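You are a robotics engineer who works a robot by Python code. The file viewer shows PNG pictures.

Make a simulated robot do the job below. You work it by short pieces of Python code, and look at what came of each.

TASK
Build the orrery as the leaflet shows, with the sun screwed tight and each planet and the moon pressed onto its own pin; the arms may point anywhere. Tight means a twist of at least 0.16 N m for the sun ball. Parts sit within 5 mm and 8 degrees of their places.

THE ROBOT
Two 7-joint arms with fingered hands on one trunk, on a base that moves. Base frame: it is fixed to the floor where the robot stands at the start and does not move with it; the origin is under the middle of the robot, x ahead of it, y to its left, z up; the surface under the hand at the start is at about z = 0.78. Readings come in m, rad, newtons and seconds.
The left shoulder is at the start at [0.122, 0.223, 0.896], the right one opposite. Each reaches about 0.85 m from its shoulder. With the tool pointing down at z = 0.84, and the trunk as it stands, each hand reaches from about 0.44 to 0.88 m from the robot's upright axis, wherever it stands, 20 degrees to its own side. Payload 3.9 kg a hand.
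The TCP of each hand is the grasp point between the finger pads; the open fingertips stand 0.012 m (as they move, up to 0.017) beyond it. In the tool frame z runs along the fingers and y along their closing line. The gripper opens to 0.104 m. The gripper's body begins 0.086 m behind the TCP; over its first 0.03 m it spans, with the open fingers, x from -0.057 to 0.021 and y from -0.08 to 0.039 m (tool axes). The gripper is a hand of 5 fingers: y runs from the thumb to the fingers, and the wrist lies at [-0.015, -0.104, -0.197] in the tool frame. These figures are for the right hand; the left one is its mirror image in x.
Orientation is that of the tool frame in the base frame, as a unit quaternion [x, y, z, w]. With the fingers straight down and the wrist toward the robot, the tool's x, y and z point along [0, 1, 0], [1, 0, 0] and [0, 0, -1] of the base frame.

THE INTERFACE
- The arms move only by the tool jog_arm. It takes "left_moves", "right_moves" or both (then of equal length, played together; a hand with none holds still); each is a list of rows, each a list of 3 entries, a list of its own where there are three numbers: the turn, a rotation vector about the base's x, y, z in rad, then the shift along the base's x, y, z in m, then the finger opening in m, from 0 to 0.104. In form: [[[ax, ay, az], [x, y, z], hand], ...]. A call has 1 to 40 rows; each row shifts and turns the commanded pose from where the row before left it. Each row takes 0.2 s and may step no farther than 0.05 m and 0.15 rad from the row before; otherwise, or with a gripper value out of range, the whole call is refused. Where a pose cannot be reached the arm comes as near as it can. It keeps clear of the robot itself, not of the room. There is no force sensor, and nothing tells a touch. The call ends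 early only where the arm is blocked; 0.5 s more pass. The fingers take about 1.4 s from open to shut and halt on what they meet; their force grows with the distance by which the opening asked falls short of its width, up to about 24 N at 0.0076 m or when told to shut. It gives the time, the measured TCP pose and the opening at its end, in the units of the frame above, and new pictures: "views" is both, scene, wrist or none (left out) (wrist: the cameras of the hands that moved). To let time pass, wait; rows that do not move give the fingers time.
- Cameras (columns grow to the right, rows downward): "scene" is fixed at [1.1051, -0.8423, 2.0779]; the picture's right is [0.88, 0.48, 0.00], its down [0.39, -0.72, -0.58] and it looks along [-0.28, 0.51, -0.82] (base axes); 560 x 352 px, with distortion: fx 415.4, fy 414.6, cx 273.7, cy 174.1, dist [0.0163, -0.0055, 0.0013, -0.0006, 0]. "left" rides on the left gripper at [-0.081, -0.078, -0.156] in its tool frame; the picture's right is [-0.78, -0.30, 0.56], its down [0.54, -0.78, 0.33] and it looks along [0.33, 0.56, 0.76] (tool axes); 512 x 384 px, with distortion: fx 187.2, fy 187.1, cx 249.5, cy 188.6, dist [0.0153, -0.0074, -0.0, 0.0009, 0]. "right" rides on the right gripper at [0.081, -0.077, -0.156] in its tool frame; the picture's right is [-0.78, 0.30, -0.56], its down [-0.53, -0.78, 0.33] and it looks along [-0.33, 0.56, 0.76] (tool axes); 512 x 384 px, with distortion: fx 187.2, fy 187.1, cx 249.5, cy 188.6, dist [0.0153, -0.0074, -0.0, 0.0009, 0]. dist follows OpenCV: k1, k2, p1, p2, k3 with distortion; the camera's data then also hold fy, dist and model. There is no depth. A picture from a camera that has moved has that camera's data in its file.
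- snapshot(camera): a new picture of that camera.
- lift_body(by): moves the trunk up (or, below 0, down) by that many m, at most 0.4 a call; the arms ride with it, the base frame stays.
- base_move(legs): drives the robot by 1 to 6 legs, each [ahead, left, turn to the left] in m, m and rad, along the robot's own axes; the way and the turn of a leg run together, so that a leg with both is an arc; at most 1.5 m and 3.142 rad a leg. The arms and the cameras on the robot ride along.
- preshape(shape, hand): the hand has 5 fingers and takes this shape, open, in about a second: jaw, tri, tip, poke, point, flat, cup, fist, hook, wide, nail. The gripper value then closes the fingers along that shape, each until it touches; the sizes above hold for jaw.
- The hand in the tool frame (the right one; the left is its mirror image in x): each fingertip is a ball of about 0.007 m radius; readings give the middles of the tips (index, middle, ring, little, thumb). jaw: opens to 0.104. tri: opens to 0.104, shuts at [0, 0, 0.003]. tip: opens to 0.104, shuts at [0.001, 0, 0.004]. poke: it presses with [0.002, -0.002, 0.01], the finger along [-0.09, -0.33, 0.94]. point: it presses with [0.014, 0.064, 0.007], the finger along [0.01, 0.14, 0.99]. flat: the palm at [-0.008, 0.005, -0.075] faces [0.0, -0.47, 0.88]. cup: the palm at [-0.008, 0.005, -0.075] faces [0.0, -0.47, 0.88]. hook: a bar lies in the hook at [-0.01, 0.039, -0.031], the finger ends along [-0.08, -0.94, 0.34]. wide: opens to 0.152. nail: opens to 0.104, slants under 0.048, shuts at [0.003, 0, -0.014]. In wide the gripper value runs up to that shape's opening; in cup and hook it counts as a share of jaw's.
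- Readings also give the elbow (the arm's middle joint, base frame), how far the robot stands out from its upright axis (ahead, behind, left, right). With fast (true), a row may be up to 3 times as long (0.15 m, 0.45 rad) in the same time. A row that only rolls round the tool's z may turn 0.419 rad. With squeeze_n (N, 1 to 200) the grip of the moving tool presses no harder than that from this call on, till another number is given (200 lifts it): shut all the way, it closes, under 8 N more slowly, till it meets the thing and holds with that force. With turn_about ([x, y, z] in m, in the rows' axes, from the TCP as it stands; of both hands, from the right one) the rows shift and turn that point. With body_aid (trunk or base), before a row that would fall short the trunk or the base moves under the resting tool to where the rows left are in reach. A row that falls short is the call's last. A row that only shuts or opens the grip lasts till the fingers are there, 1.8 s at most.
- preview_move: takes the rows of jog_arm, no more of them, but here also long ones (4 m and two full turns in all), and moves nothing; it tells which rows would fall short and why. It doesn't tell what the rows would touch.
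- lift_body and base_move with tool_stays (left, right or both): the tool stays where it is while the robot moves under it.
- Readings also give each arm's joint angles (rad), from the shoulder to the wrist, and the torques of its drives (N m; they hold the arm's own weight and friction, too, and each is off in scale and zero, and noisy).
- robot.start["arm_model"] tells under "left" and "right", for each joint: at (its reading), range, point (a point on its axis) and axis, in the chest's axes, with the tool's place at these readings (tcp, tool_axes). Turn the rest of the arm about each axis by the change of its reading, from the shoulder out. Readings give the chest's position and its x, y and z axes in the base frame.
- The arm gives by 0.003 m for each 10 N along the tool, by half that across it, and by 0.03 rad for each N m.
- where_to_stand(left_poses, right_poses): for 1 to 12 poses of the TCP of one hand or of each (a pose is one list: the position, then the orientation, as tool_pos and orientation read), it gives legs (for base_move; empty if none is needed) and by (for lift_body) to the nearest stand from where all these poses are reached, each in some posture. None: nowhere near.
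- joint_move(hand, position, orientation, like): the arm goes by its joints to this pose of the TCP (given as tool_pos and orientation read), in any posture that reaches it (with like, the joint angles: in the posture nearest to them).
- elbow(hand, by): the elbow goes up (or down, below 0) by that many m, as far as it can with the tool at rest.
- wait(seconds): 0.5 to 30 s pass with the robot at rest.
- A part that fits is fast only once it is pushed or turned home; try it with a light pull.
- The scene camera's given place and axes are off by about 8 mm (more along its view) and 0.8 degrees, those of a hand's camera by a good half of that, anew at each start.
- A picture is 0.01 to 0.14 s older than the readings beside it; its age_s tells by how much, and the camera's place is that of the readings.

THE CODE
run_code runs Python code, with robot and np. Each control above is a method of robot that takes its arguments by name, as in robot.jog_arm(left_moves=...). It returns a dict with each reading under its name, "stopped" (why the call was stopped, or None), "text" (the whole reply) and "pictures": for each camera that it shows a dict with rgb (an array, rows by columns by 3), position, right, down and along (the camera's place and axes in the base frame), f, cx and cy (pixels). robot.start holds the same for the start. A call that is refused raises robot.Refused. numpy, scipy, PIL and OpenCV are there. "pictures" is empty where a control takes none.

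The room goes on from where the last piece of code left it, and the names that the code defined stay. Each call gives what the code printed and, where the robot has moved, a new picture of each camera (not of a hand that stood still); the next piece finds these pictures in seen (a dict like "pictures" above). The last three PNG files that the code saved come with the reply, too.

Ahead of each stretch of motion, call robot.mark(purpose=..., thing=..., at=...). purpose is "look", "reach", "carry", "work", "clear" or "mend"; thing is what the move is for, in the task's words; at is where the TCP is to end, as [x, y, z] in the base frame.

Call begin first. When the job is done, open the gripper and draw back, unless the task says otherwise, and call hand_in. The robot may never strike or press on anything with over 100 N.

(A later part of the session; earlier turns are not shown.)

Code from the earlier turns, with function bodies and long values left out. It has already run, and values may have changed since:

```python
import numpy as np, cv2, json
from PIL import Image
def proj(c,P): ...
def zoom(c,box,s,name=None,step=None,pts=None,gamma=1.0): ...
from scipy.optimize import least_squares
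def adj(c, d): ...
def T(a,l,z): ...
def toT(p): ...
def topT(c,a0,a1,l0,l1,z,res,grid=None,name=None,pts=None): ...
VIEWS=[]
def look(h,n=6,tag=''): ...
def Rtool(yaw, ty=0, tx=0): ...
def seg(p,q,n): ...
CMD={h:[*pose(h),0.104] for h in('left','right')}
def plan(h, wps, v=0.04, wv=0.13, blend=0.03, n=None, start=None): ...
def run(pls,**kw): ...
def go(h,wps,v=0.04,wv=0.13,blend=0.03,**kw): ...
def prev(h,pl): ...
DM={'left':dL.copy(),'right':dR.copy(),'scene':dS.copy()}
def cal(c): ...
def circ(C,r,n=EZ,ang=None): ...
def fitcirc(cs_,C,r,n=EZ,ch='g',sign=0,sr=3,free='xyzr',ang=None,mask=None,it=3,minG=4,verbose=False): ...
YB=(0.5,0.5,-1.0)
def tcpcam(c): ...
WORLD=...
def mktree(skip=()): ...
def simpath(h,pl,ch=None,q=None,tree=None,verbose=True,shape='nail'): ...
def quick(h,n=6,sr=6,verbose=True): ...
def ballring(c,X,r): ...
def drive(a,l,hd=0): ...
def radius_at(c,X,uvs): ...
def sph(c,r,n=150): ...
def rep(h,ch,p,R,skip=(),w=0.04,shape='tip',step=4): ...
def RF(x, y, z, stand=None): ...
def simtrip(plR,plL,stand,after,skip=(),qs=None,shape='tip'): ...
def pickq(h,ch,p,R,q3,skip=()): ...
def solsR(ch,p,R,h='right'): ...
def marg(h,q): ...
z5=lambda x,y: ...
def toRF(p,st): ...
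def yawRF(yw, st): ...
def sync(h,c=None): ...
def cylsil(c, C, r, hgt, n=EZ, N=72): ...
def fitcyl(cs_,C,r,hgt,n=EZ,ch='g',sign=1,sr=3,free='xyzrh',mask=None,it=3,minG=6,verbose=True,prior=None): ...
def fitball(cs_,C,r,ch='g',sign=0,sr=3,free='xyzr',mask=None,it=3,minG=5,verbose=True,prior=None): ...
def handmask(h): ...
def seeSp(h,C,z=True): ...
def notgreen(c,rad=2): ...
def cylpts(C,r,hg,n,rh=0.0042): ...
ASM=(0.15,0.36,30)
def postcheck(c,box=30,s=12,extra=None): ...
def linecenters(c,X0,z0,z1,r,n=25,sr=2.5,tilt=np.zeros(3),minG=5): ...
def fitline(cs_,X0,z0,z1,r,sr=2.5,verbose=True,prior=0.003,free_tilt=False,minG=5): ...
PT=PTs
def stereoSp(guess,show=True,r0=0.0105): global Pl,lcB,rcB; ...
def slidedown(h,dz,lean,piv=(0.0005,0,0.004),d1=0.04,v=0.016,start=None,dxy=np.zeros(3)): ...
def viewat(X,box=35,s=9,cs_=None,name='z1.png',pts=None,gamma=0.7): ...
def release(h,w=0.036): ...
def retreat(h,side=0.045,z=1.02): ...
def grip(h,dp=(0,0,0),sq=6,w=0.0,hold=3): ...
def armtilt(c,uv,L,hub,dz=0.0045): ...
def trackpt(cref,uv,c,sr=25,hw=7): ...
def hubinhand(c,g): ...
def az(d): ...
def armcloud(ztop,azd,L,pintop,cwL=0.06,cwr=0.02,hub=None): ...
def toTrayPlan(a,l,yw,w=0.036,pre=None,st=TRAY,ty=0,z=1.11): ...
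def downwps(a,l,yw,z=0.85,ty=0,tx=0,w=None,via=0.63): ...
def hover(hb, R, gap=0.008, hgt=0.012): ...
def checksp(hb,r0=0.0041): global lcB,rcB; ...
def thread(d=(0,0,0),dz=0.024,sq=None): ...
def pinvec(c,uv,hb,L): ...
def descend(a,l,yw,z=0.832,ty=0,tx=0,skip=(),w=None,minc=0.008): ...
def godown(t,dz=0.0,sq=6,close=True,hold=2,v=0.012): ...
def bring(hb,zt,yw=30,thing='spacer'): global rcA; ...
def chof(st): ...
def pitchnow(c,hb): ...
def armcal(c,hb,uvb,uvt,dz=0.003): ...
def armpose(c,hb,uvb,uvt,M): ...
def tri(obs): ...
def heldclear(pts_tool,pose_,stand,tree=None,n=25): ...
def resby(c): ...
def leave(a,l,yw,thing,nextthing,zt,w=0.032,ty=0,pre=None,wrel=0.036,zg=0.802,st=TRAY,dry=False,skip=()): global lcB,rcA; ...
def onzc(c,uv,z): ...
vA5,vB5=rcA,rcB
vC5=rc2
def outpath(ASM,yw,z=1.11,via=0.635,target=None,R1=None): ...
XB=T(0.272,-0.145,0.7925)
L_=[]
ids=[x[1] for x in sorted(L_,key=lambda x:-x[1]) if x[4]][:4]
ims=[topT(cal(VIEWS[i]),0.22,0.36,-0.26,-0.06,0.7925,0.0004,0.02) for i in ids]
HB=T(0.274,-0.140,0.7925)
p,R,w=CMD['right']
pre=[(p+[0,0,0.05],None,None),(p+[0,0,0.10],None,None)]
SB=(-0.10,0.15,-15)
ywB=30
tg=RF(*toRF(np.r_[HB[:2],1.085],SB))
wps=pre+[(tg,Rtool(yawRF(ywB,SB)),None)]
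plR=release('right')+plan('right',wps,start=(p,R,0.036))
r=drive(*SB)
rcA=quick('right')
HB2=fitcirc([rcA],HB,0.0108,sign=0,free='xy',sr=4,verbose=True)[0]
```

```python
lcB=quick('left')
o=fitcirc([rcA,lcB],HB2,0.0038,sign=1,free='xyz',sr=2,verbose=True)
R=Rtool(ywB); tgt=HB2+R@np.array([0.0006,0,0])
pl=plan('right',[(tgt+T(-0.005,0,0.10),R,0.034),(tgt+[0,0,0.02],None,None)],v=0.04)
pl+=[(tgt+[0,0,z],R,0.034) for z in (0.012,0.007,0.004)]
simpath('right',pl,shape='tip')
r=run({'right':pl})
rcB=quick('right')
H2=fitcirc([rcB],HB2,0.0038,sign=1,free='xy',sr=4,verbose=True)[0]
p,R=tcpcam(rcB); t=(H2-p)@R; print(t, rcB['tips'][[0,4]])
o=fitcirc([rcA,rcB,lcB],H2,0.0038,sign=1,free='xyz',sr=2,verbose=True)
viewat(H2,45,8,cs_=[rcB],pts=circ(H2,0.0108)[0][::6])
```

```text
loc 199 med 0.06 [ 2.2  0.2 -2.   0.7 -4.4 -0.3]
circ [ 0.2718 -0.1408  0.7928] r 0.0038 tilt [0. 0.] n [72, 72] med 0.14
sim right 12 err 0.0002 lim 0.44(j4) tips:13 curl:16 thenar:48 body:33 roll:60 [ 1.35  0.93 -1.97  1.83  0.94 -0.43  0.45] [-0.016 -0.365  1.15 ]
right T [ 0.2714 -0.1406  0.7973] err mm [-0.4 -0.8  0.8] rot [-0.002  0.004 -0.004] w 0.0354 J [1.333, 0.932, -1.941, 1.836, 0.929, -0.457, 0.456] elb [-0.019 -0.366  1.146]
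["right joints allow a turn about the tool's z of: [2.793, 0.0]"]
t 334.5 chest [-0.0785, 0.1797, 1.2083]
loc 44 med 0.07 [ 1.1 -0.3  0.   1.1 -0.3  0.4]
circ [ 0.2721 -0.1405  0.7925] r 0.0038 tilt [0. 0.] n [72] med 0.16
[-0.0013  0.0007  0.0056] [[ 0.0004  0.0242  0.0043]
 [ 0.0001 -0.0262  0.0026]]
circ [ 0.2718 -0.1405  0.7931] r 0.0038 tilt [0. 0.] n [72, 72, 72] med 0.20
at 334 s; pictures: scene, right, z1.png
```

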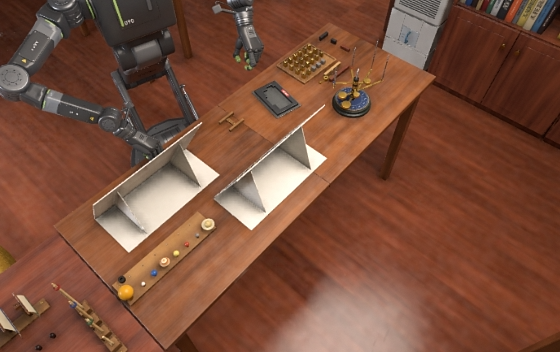

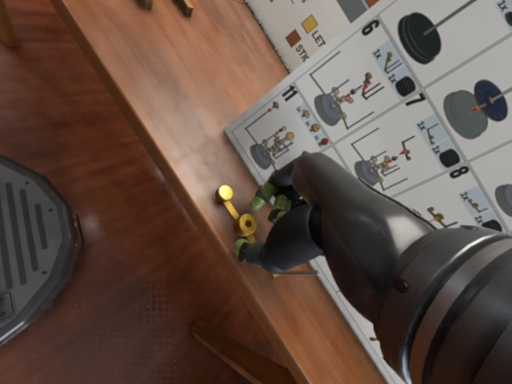

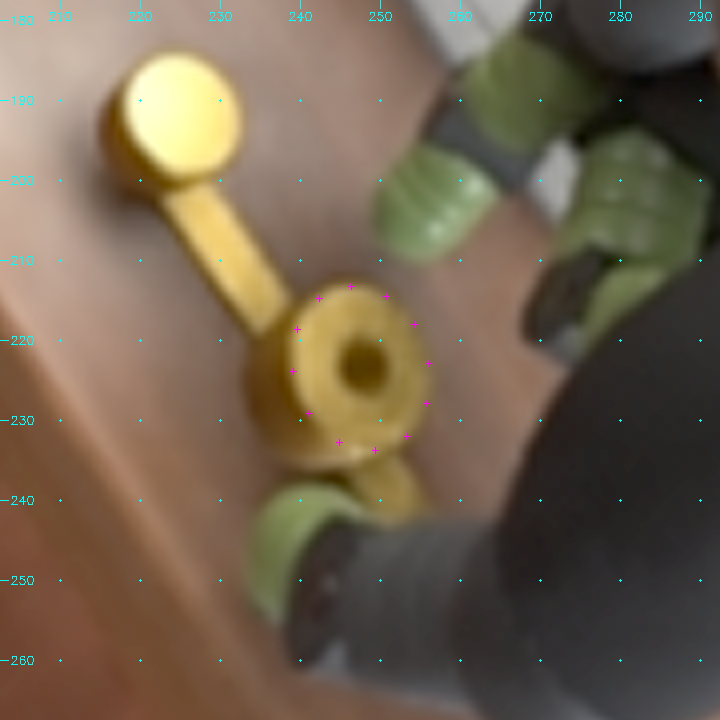

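```python
p,R,w=CMD['right']; d=R@np.array([-0.0002,0.0011,0.0047])
r=run({'right':[(p+d*0.7,R,w),(p+d,R,w),(p+d,R,w)]+[(p+d,R,0.0)]*4},squeeze_n=8)
rc0=quick('right')
hb=hubinhand(rc0,np.array([-0.0007,-0.0007,0.0008])); print(hb, toT(tcpcam(rc0)[0]),rc0['tips'][[0,4]])
zoom(rc0,(190,170,350,300),7,'z1.png',10,gamma=0.7)
WORLD.pop('B'); OT=mktree(); ywP=50
tg=RF(*(toRF(PT+[0,0,0.11],ASM))); print(toT(tg))
wps=[(HB2+T(-0.003,0,0.06),None,None),(T(0.275,-0.13,0.98),None,None),(tg,Rtool(yawRF(ywP,ASM)),None)]
plR=plan('right',wps)
o=simtrip(plR,None,ASM,{'right':[(PT+[0,0,0.02],Rtool(ywP,0),None),(PT-[0,0,0.038],Rtool(ywP,10),None)]},skip=('post',)); prev('right',plR)
ptsB=np.array([[0.044,0.022,0.006],[-0.056,-0.03,0.008],[-0.056,-0.03,-0.055]])
print(heldclear(ptsB,plR[-1][:2],ASM), min(OT.query(p+ptsB@R.T)[0].min() for p,R,w in plR))
```

```text
right T [ 0.2724 -0.1398  0.7936] err mm [-0.5 -0.4  1.8] rot [-0.005  0.004 -0.004] w 0.0188 J [1.321, 0.925, -1.937, 1.824, 0.918, -0.452, 0.461] elb [-0.016 -0.367  1.143]
["right joints allow a turn about the tool's z of: [2.793, 0.0]"]
t 337.0 chest [-0.0785, 0.1797, 1.2083]
loc 42 med 0.09 [ 0.1 -0.9 -0.5 -0.2  1.3  0. ]
[-0.0017  0.0026  0.0008] [ 0.2717 -0.1391  0.793 ] [[ 0.0005  0.0168  0.0045]
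 [ 0.0001 -0.0144  0.0029]]
[ 0.4365 -0.0484  1.0849]
sim right 12 err 0.0000 lim 0.47(j4) tips:41 curl:33 body:52 [ 1.88  0.45 -1.76  1.53  1.37 -1.05  0.84] [ 0.103 -0.267  1.292]
drive right tips:47 curl:64 tcp [0.666 0.603 1.085]
drive left  tcp [0.472 0.779 1.099]
sim right 6 err 0.0000 lim 0.73(j3) tips:16 curl:51 thenar:29 body:56 roll:48 [ 1.6   0.5  -1.83  1.51  1.2  -0.73  0.94] [0.605 0.2   1.205]
every row is in reach
0.03206491975378895 0.049671959085165036
at 337 s; pictures: scene, right, z1.png
```

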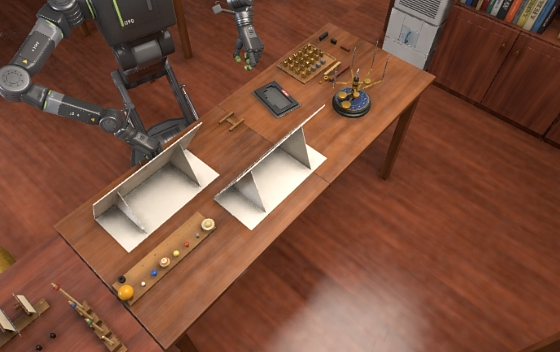

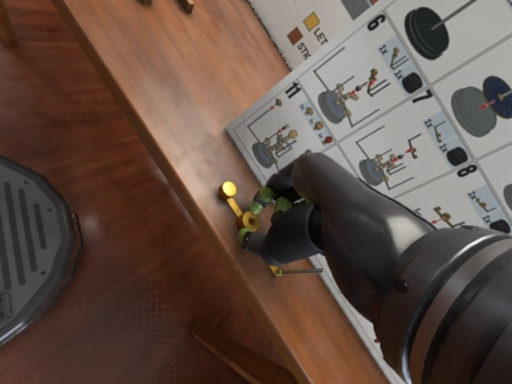

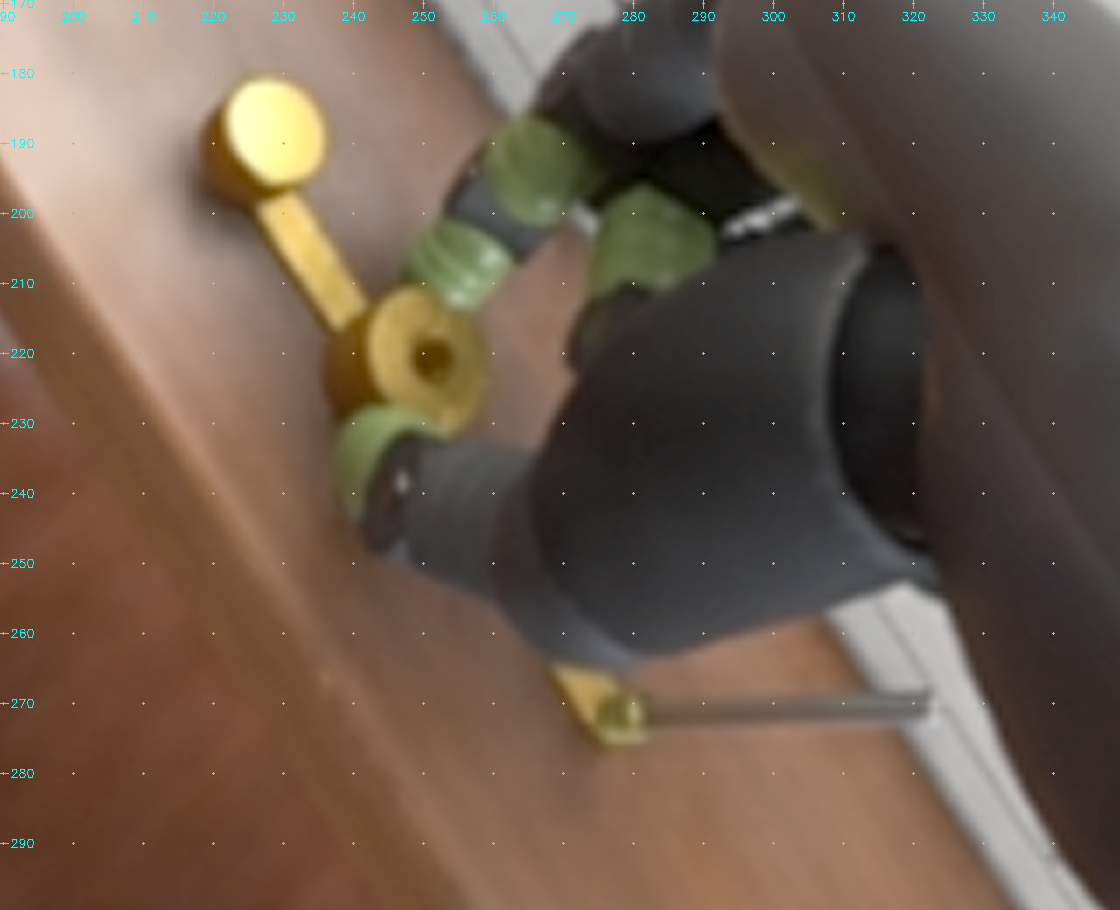

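```python
robot.mark(purpose='carry',thing='Venus arm',at=[float(x) for x in np.r_[PT[:2],0.937]])
hb=hubinhand(rc0,np.array([-0.0007,0.0012,-0.0006])); print(hb)
p,R,w=CMD['right']
r=run({'right':[(p,R,0.0)]+[(p+T(-0.05*z,0,z),R,0.0) for z in (0.005,0.02,0.04)]})
c=quick('right'); hb1=hubinhand(c,hb); print(hb1,c['tips'][[0,4]])
zoom(c,(190,170,350,300),7,'z1.png',10,gamma=0.7)
tg=RF(*(toRF(PT+[0,0,0.12],ASM)-[0.02,0,0]))
plR=plan('right',[(T(0.28,-0.13,1.0),None,None),(tg,Rtool(yawRF(ywP,ASM)),None)])
o=simtrip(plR,None,ASM,{'right':[(PT+[0,0,0.02],Rtool(ywP,0),None)]},skip=('post',))
print(heldclear(ptsB,plR[-1][:2],ASM), min(OT.query(p+ptsB@R.T)[0].min() for p,R,w in plR))
```

```text
[-0.0009  0.0019 -0.0006]
right T [ 0.2701 -0.1404  0.8331] err mm [-0.7 -1.   1.3] rot [-0.004  0.001  0.001] w 0.0191 J [1.44, 0.967, -1.97, 1.908, 1.016, -0.501, 0.422] elb [-0.023 -0.372  1.172]
["right joints allow a turn about the tool's z of: [2.618, 0.0]"]
t 338.3 chest [-0.0785, 0.1798, 1.2078]
loc 64 med 0.06 [ 0.4 -1.1  0.9  0.7  1.2  0.3]
[-0.0006  0.002  -0.0006] [[ 0.0005  0.0168  0.0045]
 [ 0.0001 -0.0144  0.0029]]
sim right 11 err 0.0000 lim 0.48(j4) tips:61 curl:53 body:72 [ 1.93  0.47 -1.78  1.61  1.38 -1.06  0.9 ] [ 0.094 -0.272  1.305]
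drive right tips:59 curl:78 tcp [0.649 0.593 1.095]
drive left  tcp [0.472 0.779 1.098]
sim right 5 err 0.0000 lim 0.69(j3) tips:50 thenar:67 [ 1.76  0.44 -1.87  1.56  1.21 -0.91  0.96] [0.599 0.217 1.255]
0.046129563051350055 0.06904767749139219
at 338 s; pictures: scene, right, z1.png
```

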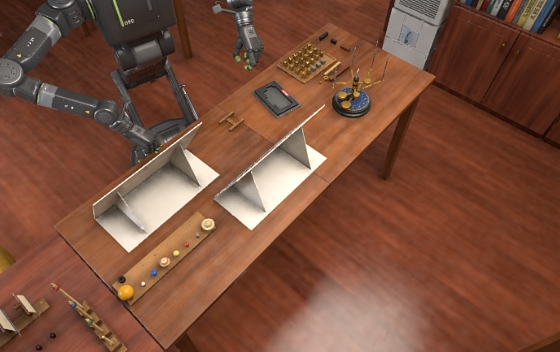

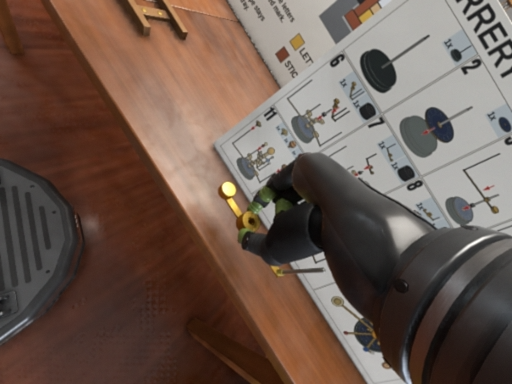

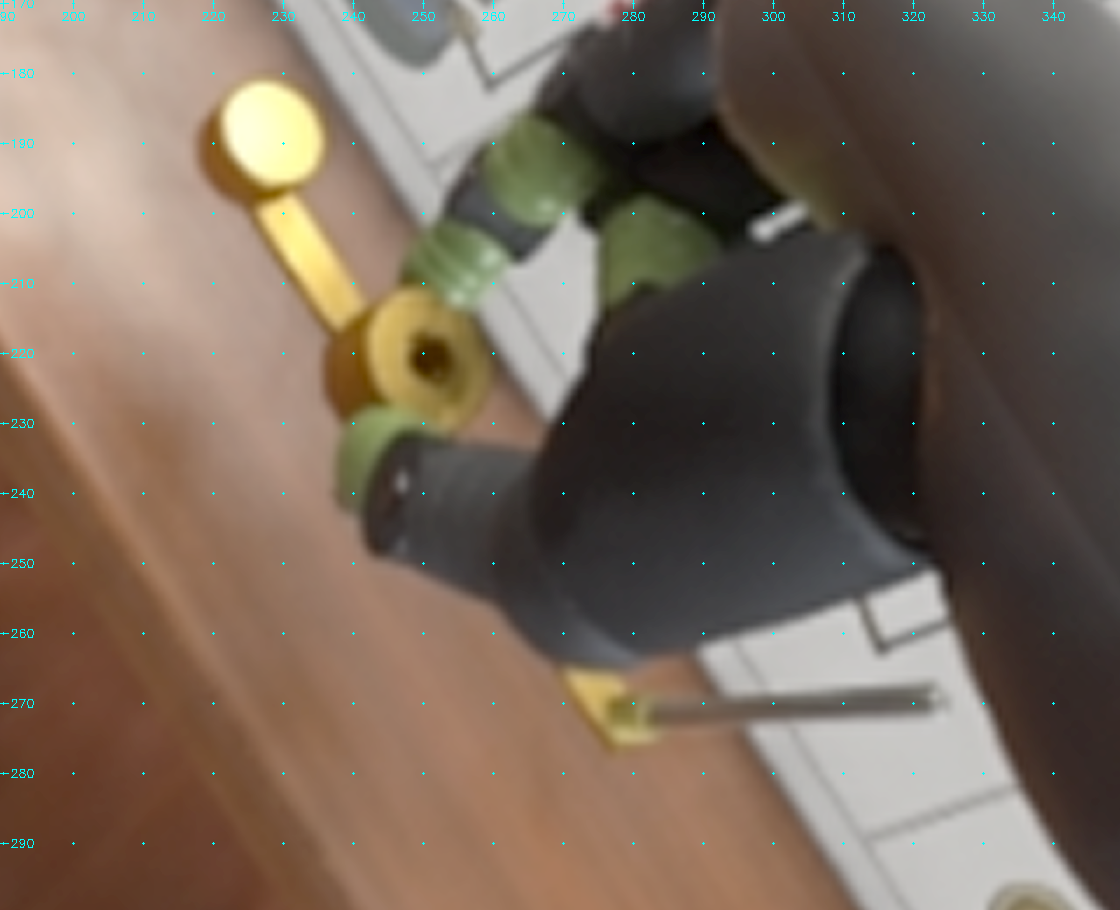

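```python
hb=hb1
r=run({'right':plR})
c=look('right'); hb1=hubinhand(c,hb); print(hb1)
if r['right_width']>0.009 and np.linalg.norm(hb1-hb)<0.0012 and not r['stopped']:
    r=drive(*ASM)
    rcA=quick('right'); sync('right',rcA); hb=hubinhand(rcA,hb); print(hb)
    lcB=quick('left')
    zoom(rcA,(190,170,350,300),7,'z1.png',10,gamma=0.7)
    zoom(lcB,(400,70,512,190),8,'z2.png',10,gamma=0.7)
```

```text
right T [ 0.4197 -0.0407  1.0979] err mm [2.5 2.1 3. ] rot [ 0.002  0.001 -0.006] w 0.0191 J [1.925, 0.468, -1.773, 1.613, 1.375, -1.072, 0.906] elb [ 0.096 -0.273  1.31 ]
["right joints allow a turn about the tool's z of: [2.094, -1.92]"]
t 341.2 chest [-0.0777, 0.1794, 1.2124]
[-0.0005  0.0022 -0.0006]
leg [0.277 0.179 0.805] now [0.1499 0.355  0.    ] hd 30.2 None
left [0.4729 0.7798 1.0965] err [ 7.6  1.1 -0.3] [-0.002  0.002 -0.001] 0.03
right [0.6484 0.595  1.0976] err [0.7 5.3 2.7] [-0.001  0.003 -0.006] 0.019
t 344.3 chest [0.2096, 0.3063, 1.2126]
loc 38 med 0.14 [-0.4 -1.6  0.4  2.3 -0.5 -5.1]
[-0.0002  0.0013 -0.0006]
loc 63 med 0.11 [ 0.3 -1.   0.6 -0.3 -0.6 -1.2]
at 344 s; pictures: scene, right, left, z1.png, z2.png
```

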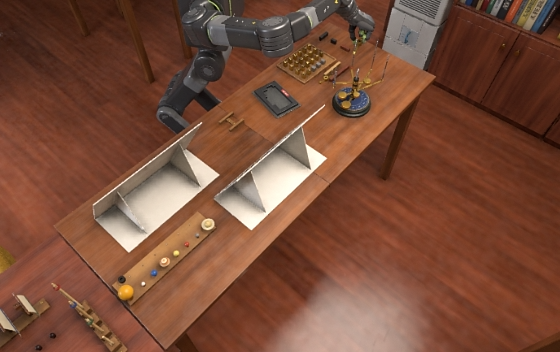

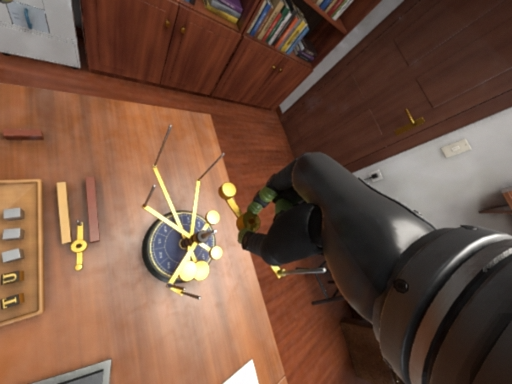

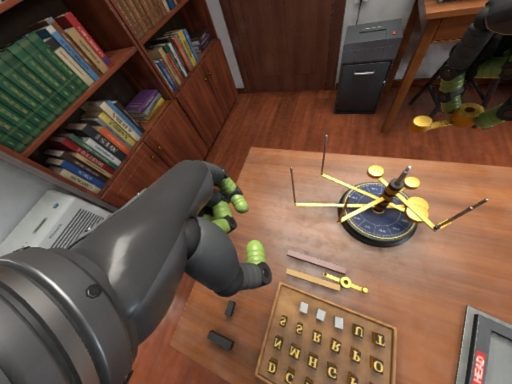

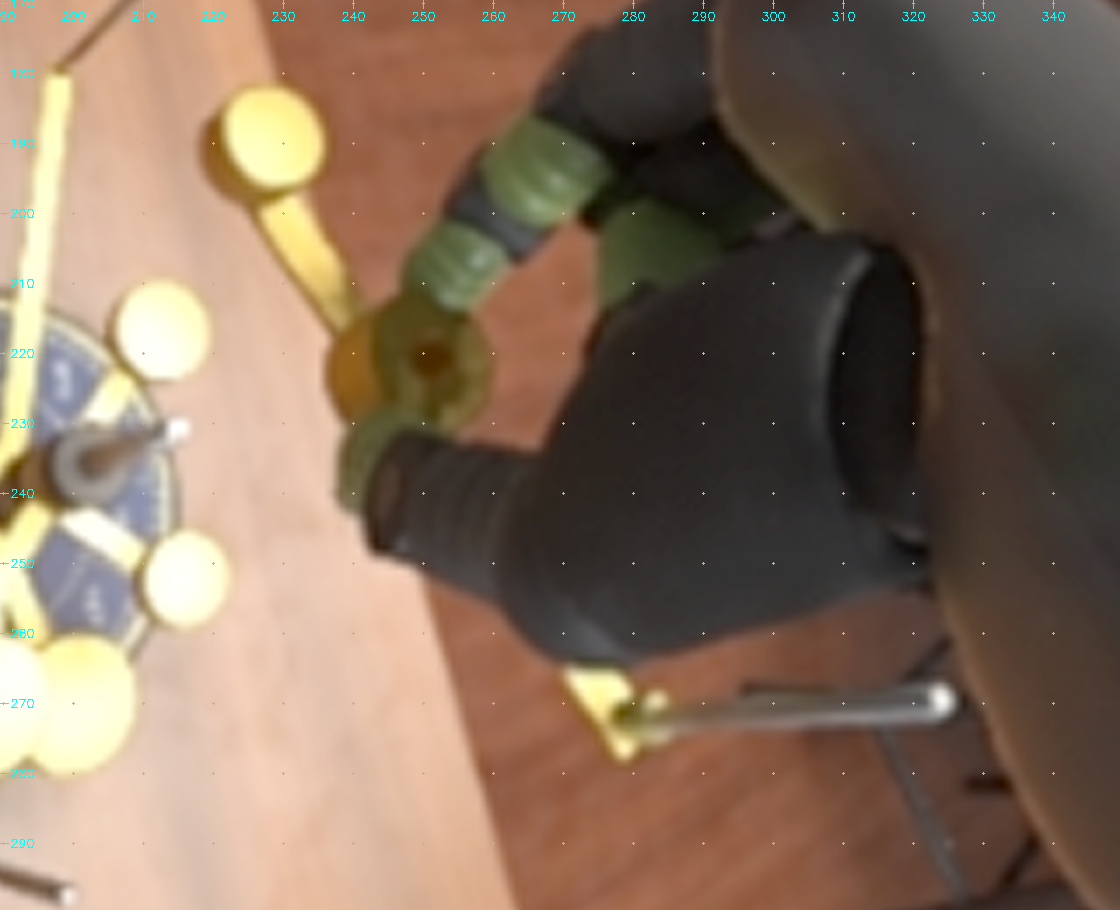

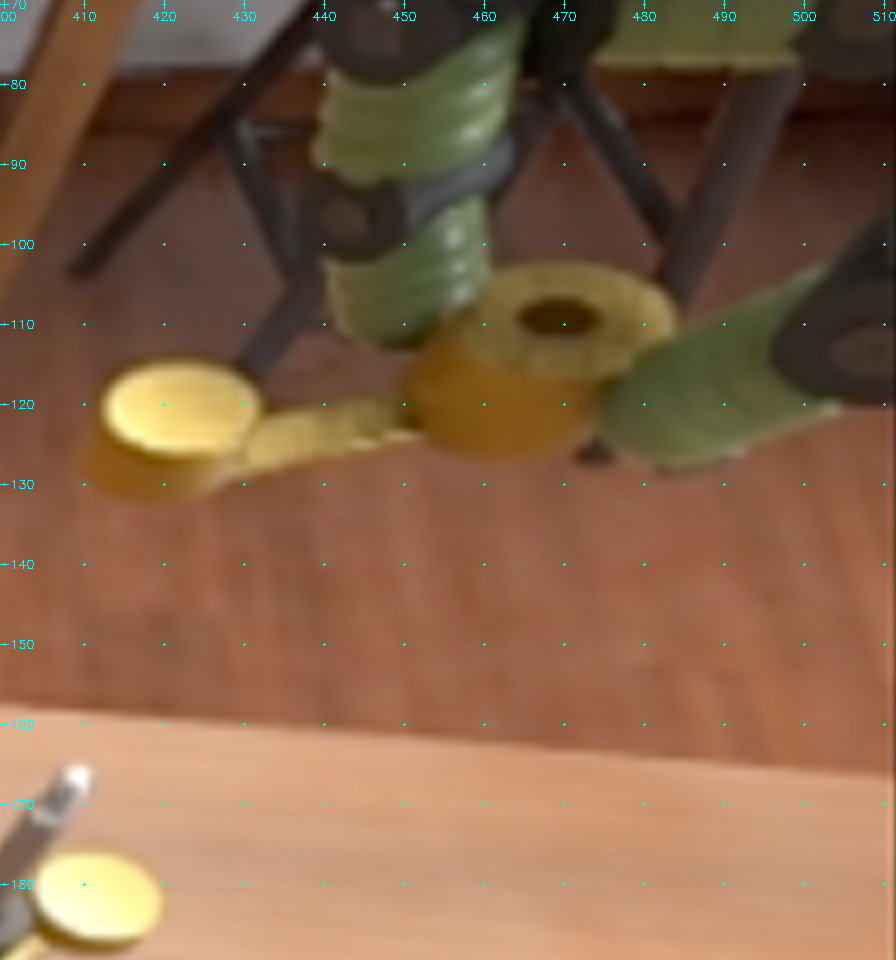

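```python
Hh,e3=tri([(rcA,(250.9,220.7)),(lcB,(469.5,109.2))]); p,R=tcpcam(rcA); print((Hh-p)@R,e3)
hb=np.array([-0.0006,0.0019,-0.0006])
Rn=Rtool(ywP,1)
tgt=hover(hb,Rn,0.007)
r=go('right',[(tgt+[0,0,0.03],Rn,None),(tgt,None,None)],v=0.03,blend=0.015)
hb_,H=checksp(hb,0.0038)
```

```text
[-0.0013  0.0028  0.0011] [array([-0.06,  0.06]), array([-0.03, -0.08])]
right T [0.6662 0.6019 0.9943] err mm [ 2.  -0.2  1. ] rot [-0.001  0.001 -0.004] w 0.019 J [1.745, 0.459, -1.84, 1.571, 1.196, -0.923, 0.963] elb [0.601 0.208 1.247]
["right joints allow a turn about the tool's z of: [2.094, -1.745]"]
t 346.0 chest [0.2101, 0.3062, 1.2076]
loc 35 med 0.06 [ 0.5  0.1 -0.3 -1.2  1.2 -0.3]
loc 57 med 0.07 [ 0.5 -0.6  0.2  0.1  0.  -1.5]
in hand [-0.0019  0.0012 -0.0006] hole-tip [ 0.0009 -0.0019  0.0199] cmd-cam [-0.0004  0.0006 -0.001 ]
at 346 s; pictures: scene, right, z1.png
```

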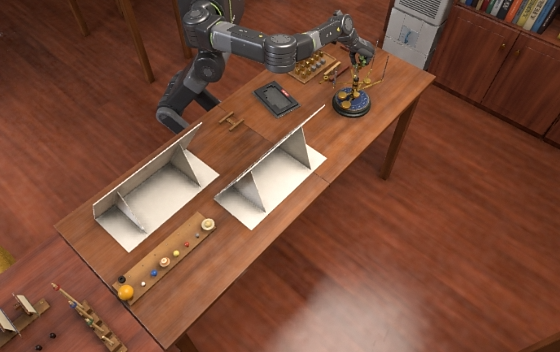

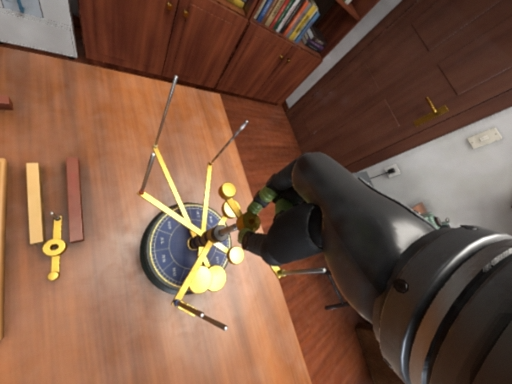

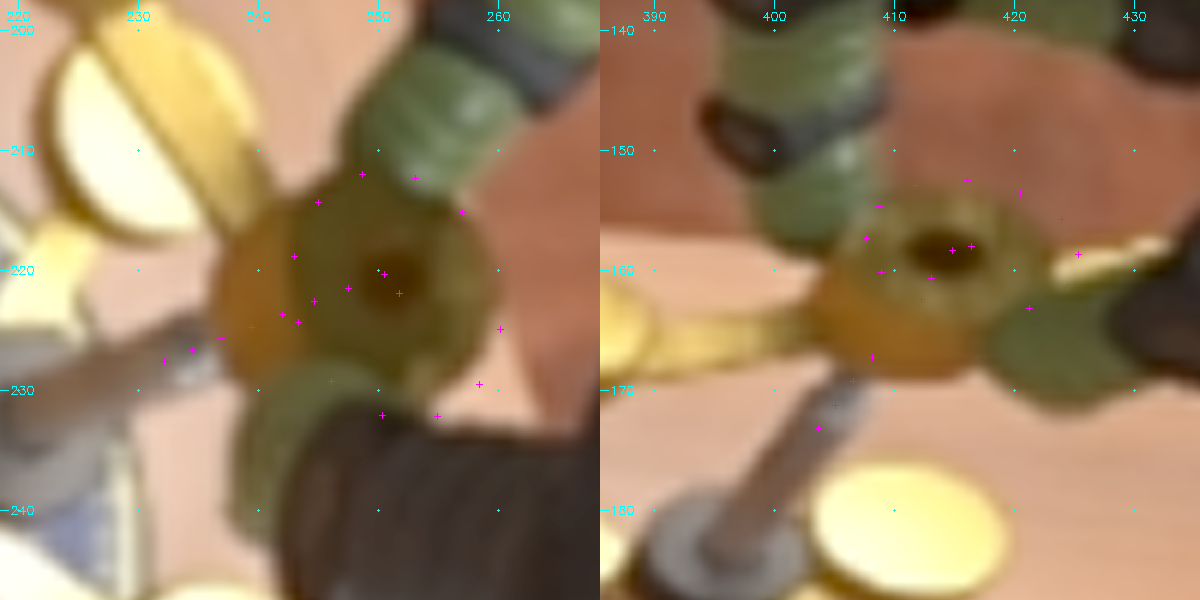

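```python
Hh,e3=tri([(rcB,(251.1,220.8)),(lcB,(414.2,158.5))]); off=Hh-PT; print(toT(off),e3)
d=-off*0.6; d[2]=0
if np.linalg.norm(off[:2])<0.002:
    r=thread(d,0.022)
    rcB=quick('right'); lcB=quick('left'); viewat(PT,25,12)
```

```text
[ 0.0026 -0.0004  0.0168] [array([-0.16,  0.09]), array([-0.  , -0.12])]
at 346 s; pictures: none, as the robot has not moved
```

```python
r=thread(T(-0.0017,0.0005,0),0.011)
rcB=quick('right'); lcB=quick('left'); viewat(PT+[0,0,0.005],25,12,pts=seg(PT+[0,0,0.008],PT-[0,0,0.02],8))
```

```text
right T [0.664  0.6024 0.9833] err mm [ 1.5 -0.3  1. ] rot [-0.001  0.001 -0.004] w 0.0159 J [1.724, 0.459, -1.845, 1.578, 1.164, -0.915, 0.984] elb [0.602 0.209 1.239]
["right joints allow a turn about the tool's z of: [2.094, -1.745]"]
t 347.3 chest [0.2102, 0.3064, 1.2075]
loc 36 med 0.08 [ 0.5  0.3  0.3  0.7  2.3 -0.6]
loc 62 med 0.10 [ 0.3 -0.5 -0.   0.7  0.4 -1.9]
at 347 s; pictures: scene, right, z1.png
```

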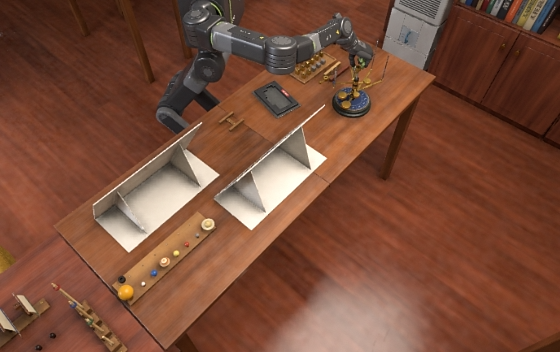

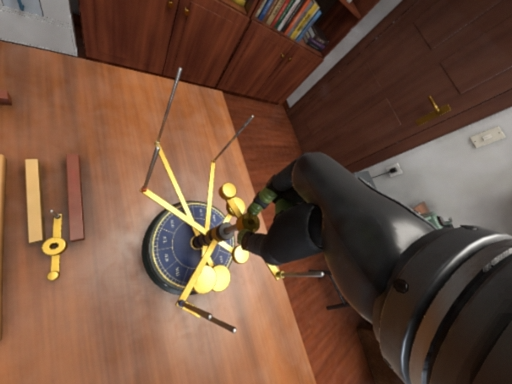

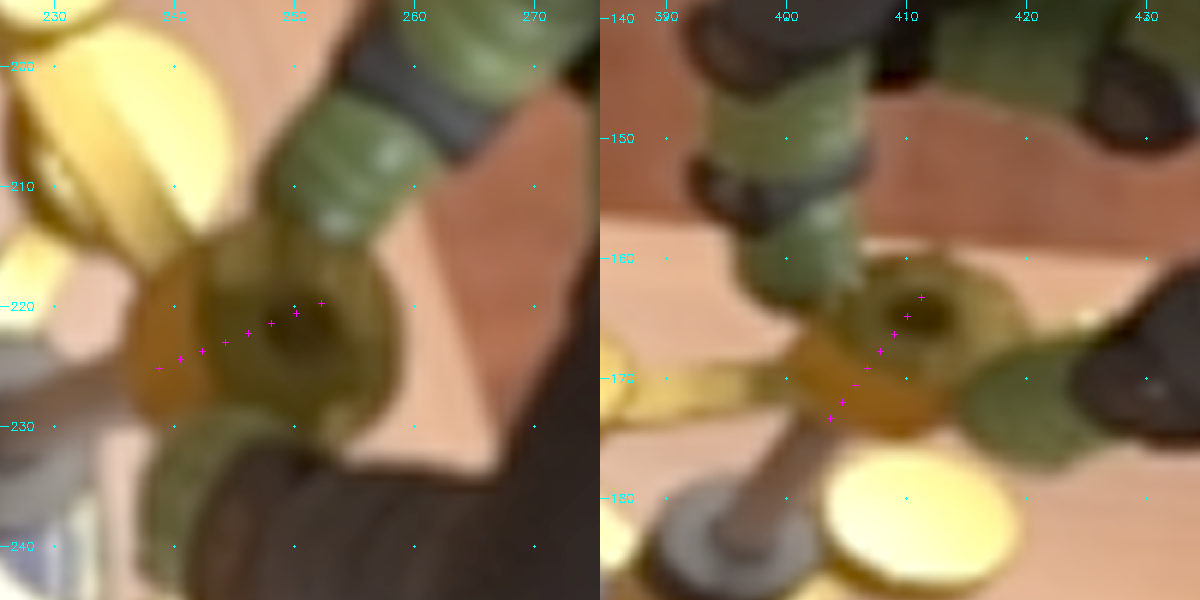

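```python
p,R,w=CMD['right']
pl=[(p-[0,0,0.005],R,w),(p-[0,0,0.011],R,w)]
pl+=slidedown('right',0.0342,9,d1=0.022,v=0.013,piv=(-0.001,0,0.004),start=pl[-1])
simpath('right',pl,tree=mktree(('post','base')),shape='tip')
r=run({'right':pl},squeeze_n=5)
rcB=quick('right'); lcB=quick('left')
viewat(np.r_[PT[:2],0.935],30,10,pts=circ(np.r_[PT[:2],0.937],0.0107)[0][::6])
```

```text
sim right 8 err 0.0001 lim 0.71(j3) tips:20 curl:52 thenar:33 body:55 roll:47 [ 1.6   0.51 -1.83  1.53  1.19 -0.74  0.94] [0.604 0.199 1.205]
right T [0.6648 0.6017 0.9395] err mm [ 1.8 -0.5  2.3] rot [ 0.002  0.002 -0.006] w 0.0181 J [1.625, 0.515, -1.843, 1.545, 1.194, -0.74, 0.967] elb [0.607 0.195 1.207]
["right joints allow a turn about the tool's z of: [2.094, -1.745]"]
t 349.2 chest [0.2121, 0.3062, 1.2033]
loc 37 med 0.07 [ 0.3 -0.7 -0.7  0.7  0.4  0.1]
loc 57 med 0.07 [ 0.6 -0.3 -0.2  0.9 -0.2 -1.5]
at 349 s; pictures: scene, right, z1.png
```

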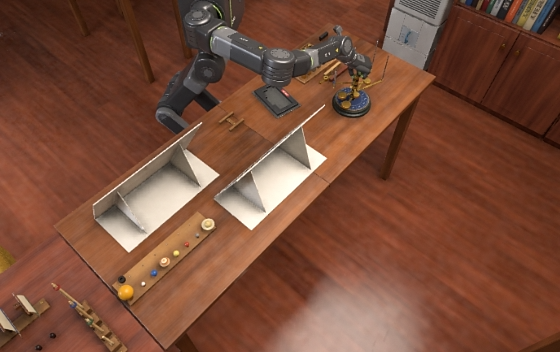

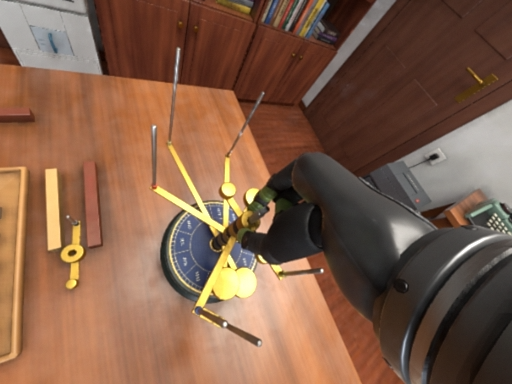

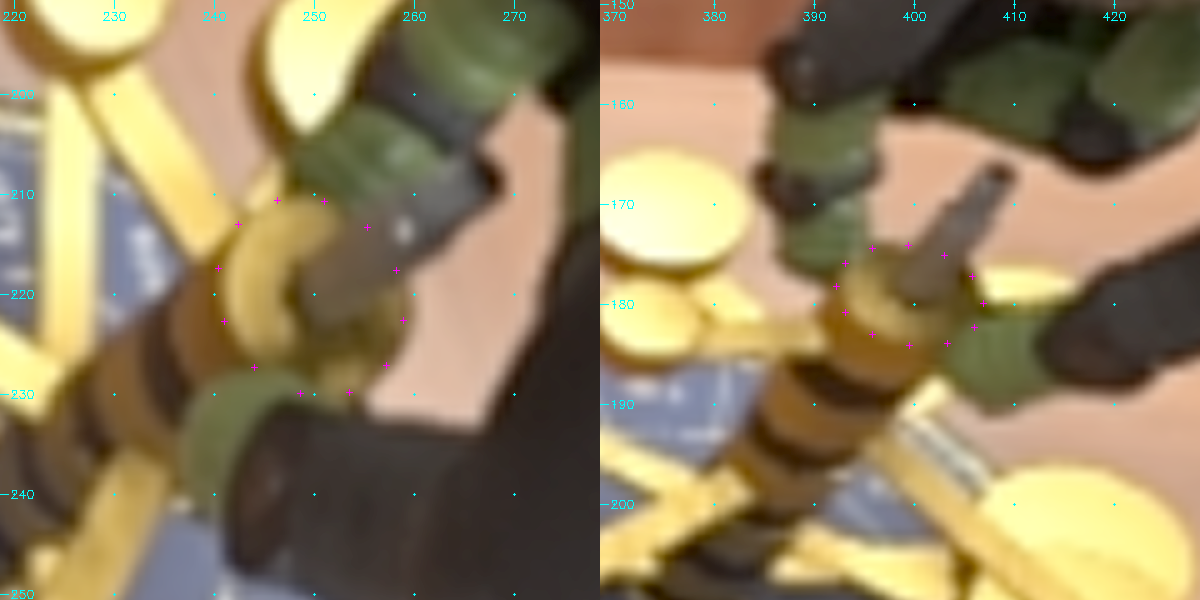

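```python
X=onzc(rcB,(280,273),0.934); d=toT(X-PT); azB=np.degrees(np.arctan2(d[1],d[0])); print(np.hypot(*d[:2]),azB)
WORLD['B']=armcloud(0.937,azB,0.063,0.991,0.04,0.01); OT=mktree()
a=topT(cal(vA5),0.56,0.70,-0.58,-0.16,0.8012,0.0004,0.02); b=topT(cal(vB5),0.56,0.70,-0.58,-0.16,0.8012,0.0004,0.02)
Image.fromarray(np.vstack([a,b])).save('z1.png')
zoom(vC5,(190,30,350,330),4,'z2.png',10,gamma=0.8);
```

```text
0.0601199716619789 -77.71652984202709
at 349 s; pictures: z1.png, z2.png
```

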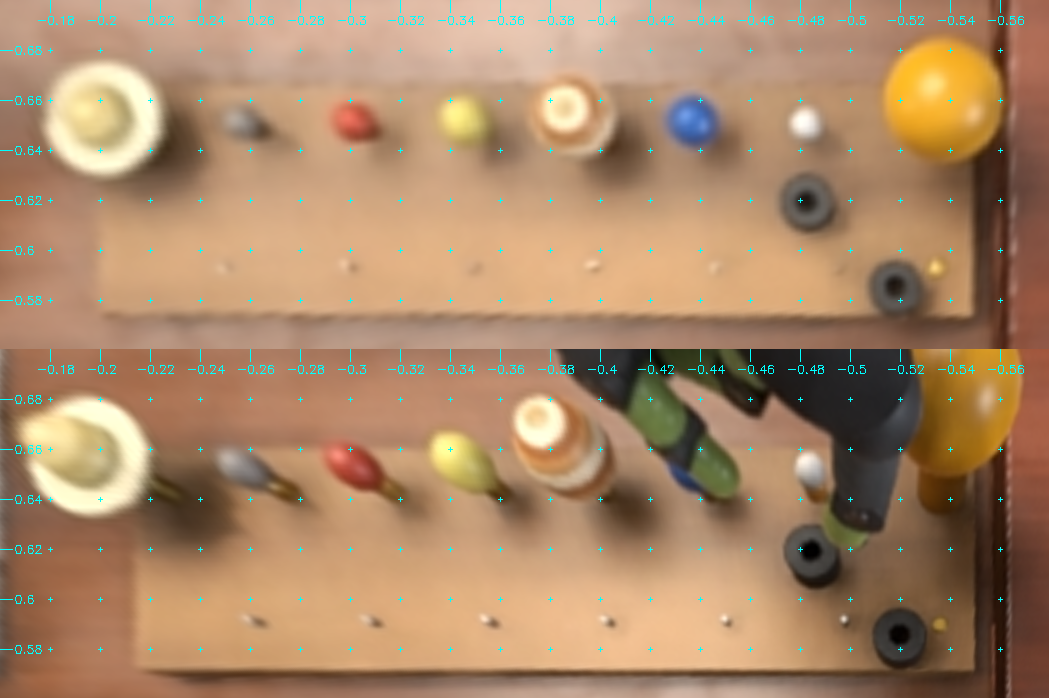

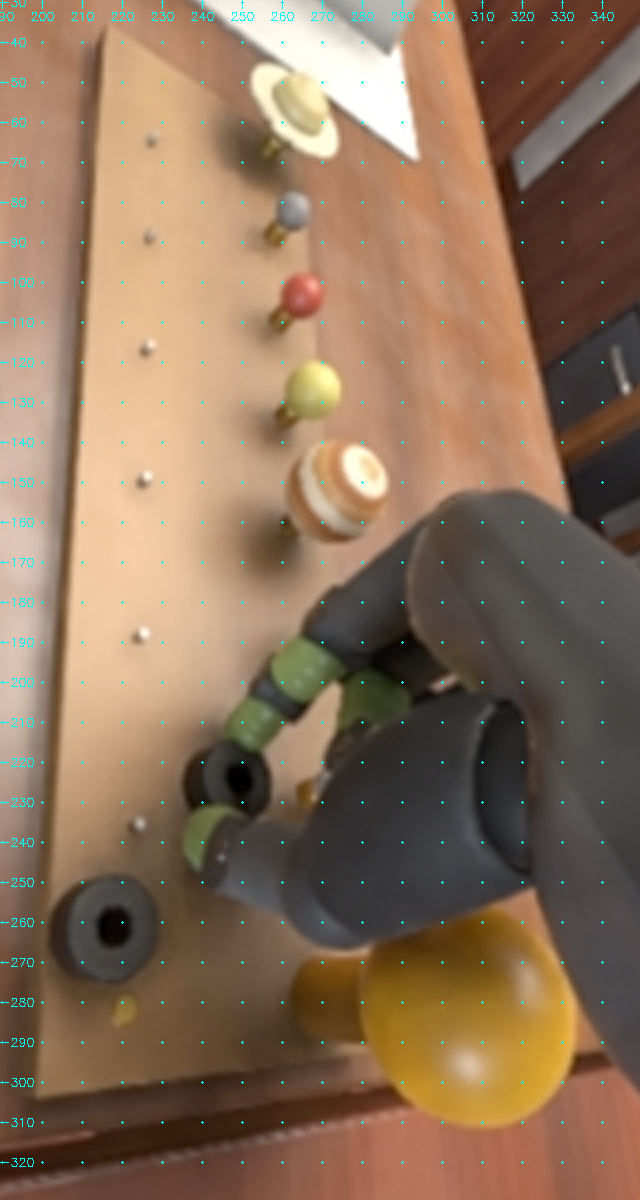

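```python
for c in (vB5,vC5): c['dv']=np.zeros(6)
S5=fitcirc([vA5],T(0.6194,-0.4824,0.8012),0.0041,sign=1,free='xy',sr=2)[0]
S6=fitcirc([vA5],T(0.5855,-0.518,0.8012),0.0041,sign=1,free='xy',sr=2,verbose=True)[0]
def alignto(c,pairs):
    f=lambda d:np.r_[np.concatenate([(proj(adj(c,DM[c['cam']]+d),X)-uv)/0.2 for X,uv in pairs]),d/np.array([0.002]*3+[0.003]*3)]
    o=least_squares(f,np.zeros(6),x_scale=0.001); c['dv']=o.x; print(np.round(o.x*1000,1),np.round(o.fun[:-6]*0.2,2))
def holeuv(c,X): 
    C=fitcirc([c],X,0.0041,sign=1,free='xy',sr=3)[0]; return proj(cal(c),C)
alignto(vB5,[(S5,holeuv(vB5,S5+T(0,-0.0018,0))),(S6,holeuv(vB5,S6+T(0,-0.0018,0)))])
alignto(vC5,[(S6,holeuv(vC5,S6+T(0,-0.0018,0)))])
X,e=tri([(vA5,(177.5,280.5)),(vB5,(279,287)),(vC5,(306.5,283.5))]); print(toT(X),e)
SUN,rs=fitball([vA5,vB5,vC5],X,0.023,ch=YB,sr=3)
viewat(SUN,40,5,cs_=[vA5,vB5,vC5],pts=None)
ims=[]
for c in (vA5,vB5,vC5):
    uv=np.round(proj(cal(c),SUN)); ims.append(zoom(c,(uv[0]-50,uv[1]-40,uv[0]+35,uv[1]+40),5,None,10,pts=ballring(c,SUN,rs)))
Image.fromarray(np.hstack(ims)).save('z1.png')
```

```text
circ [ 0.5856 -0.5179  0.8012] r 0.0041 tilt [0. 0.] n [72] med 0.08
[-0.2 -1.6  0.2  0.6  0.2  0.5] [ 0.04  0.01 -0.04 -0.02]
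[-0.1 -2.3  0.9  1.   0.   0.2] [-0.   -0.02]
[ 0.6494 -0.5373  0.8393] [array([-0.16,  0.68]), array([ 0.03, -1.43]), array([-0.04, -0.  ])]
ball [ 0.6498 -0.5355  0.8383] r 0.0215 n [72, 51, 57] med 0.20
at 349 s; pictures: z1.png
```

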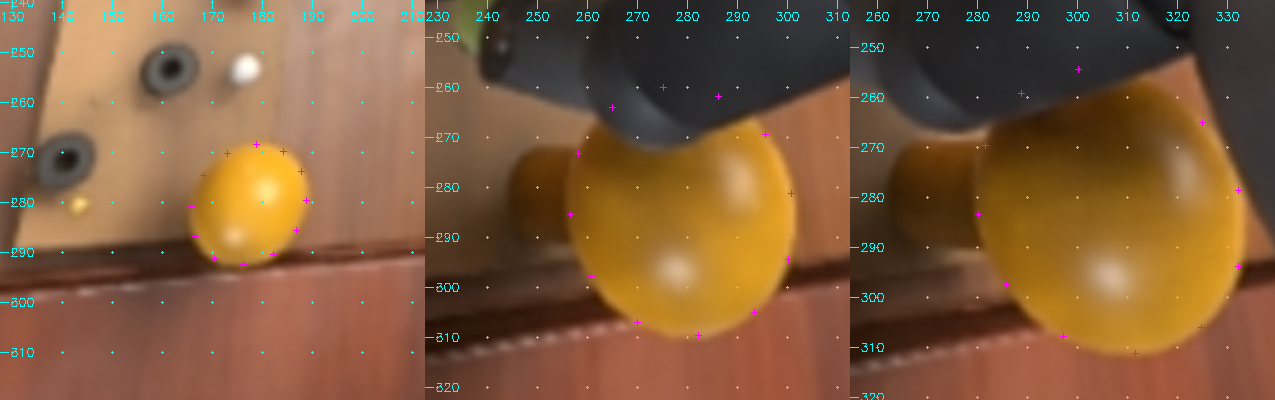

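```python
uvC={'saturn':(264,56),'mercury':(262.7,82),'mars':(264.8,103.3),'venus':(267.8,127),'jupiter':(273.8,152.5)}
g={'saturn':(-0.208,0.815,0.0126),'mercury':(-0.2584,0.8045,0.0065),'mars':(-0.3027,0.806,0.0075),'venus':(-0.3477,0.8065,0.009),'jupiter':(-0.39,0.815,0.016),'earth':(-0.437,0.808,0.0095),'moon':(-0.482,0.804,0.006)}
tv=[VIEWS[i] for i in (76,103,136)]+[vA5]
BL={}
ims=[]
for k,(l,z,r0) in g.items():
    cs_=[vA5,vB5,vC5] if k not in('earth','moon') else [vA5,VIEWS[137],VIEWS[138]]
    X0=T(0.65,l,z)
    try:
        X,r_=fitball(cs_,X0,r0,ch=YB if k in('earth','mercury','moon') else 'g',sr=3)
    except Exception as e: print(k,e); X,r_=X0,r0
    BL[k]=(X,r_); row=[]
    for c in cs_:
        uv=np.round(proj(cal(c),X)); row.append(zoom(c,(uv[0]-18,uv[1]-18,uv[0]+18,uv[1]+18),5,None,None,pts=ballring(c,X,r_)))
    ims.append(np.vstack(row))
Image.fromarray(np.hstack(ims)).save('z1.png')
```

```text
ball [ 0.652  -0.204   0.8085] r 0.0125 n [72, 72, 70] med 0.29
ball [ 0.6502 -0.259   0.8039] r 0.0064 n [72, 72, 72] med 0.12
ball [ 0.6503 -0.3033  0.8043] r 0.0077 n [72, 72, 70] med 0.12
ball [ 0.6499 -0.3485  0.8065] r 0.0095 n [72, 69, 67] med 0.19
ball [ 0.6463 -0.3962  0.8214] r 0.0125 n [72, 71, 71] med 0.41
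ball [ 0.6502 -0.4378  0.807 ] r 0.0096 n [72, 42, 51] med 0.16
ball [ 0.6494 -0.4825  0.803 ] r 0.0058 n [72, 72, 72] med 0.23
at 349 s; pictures: z1.png
```

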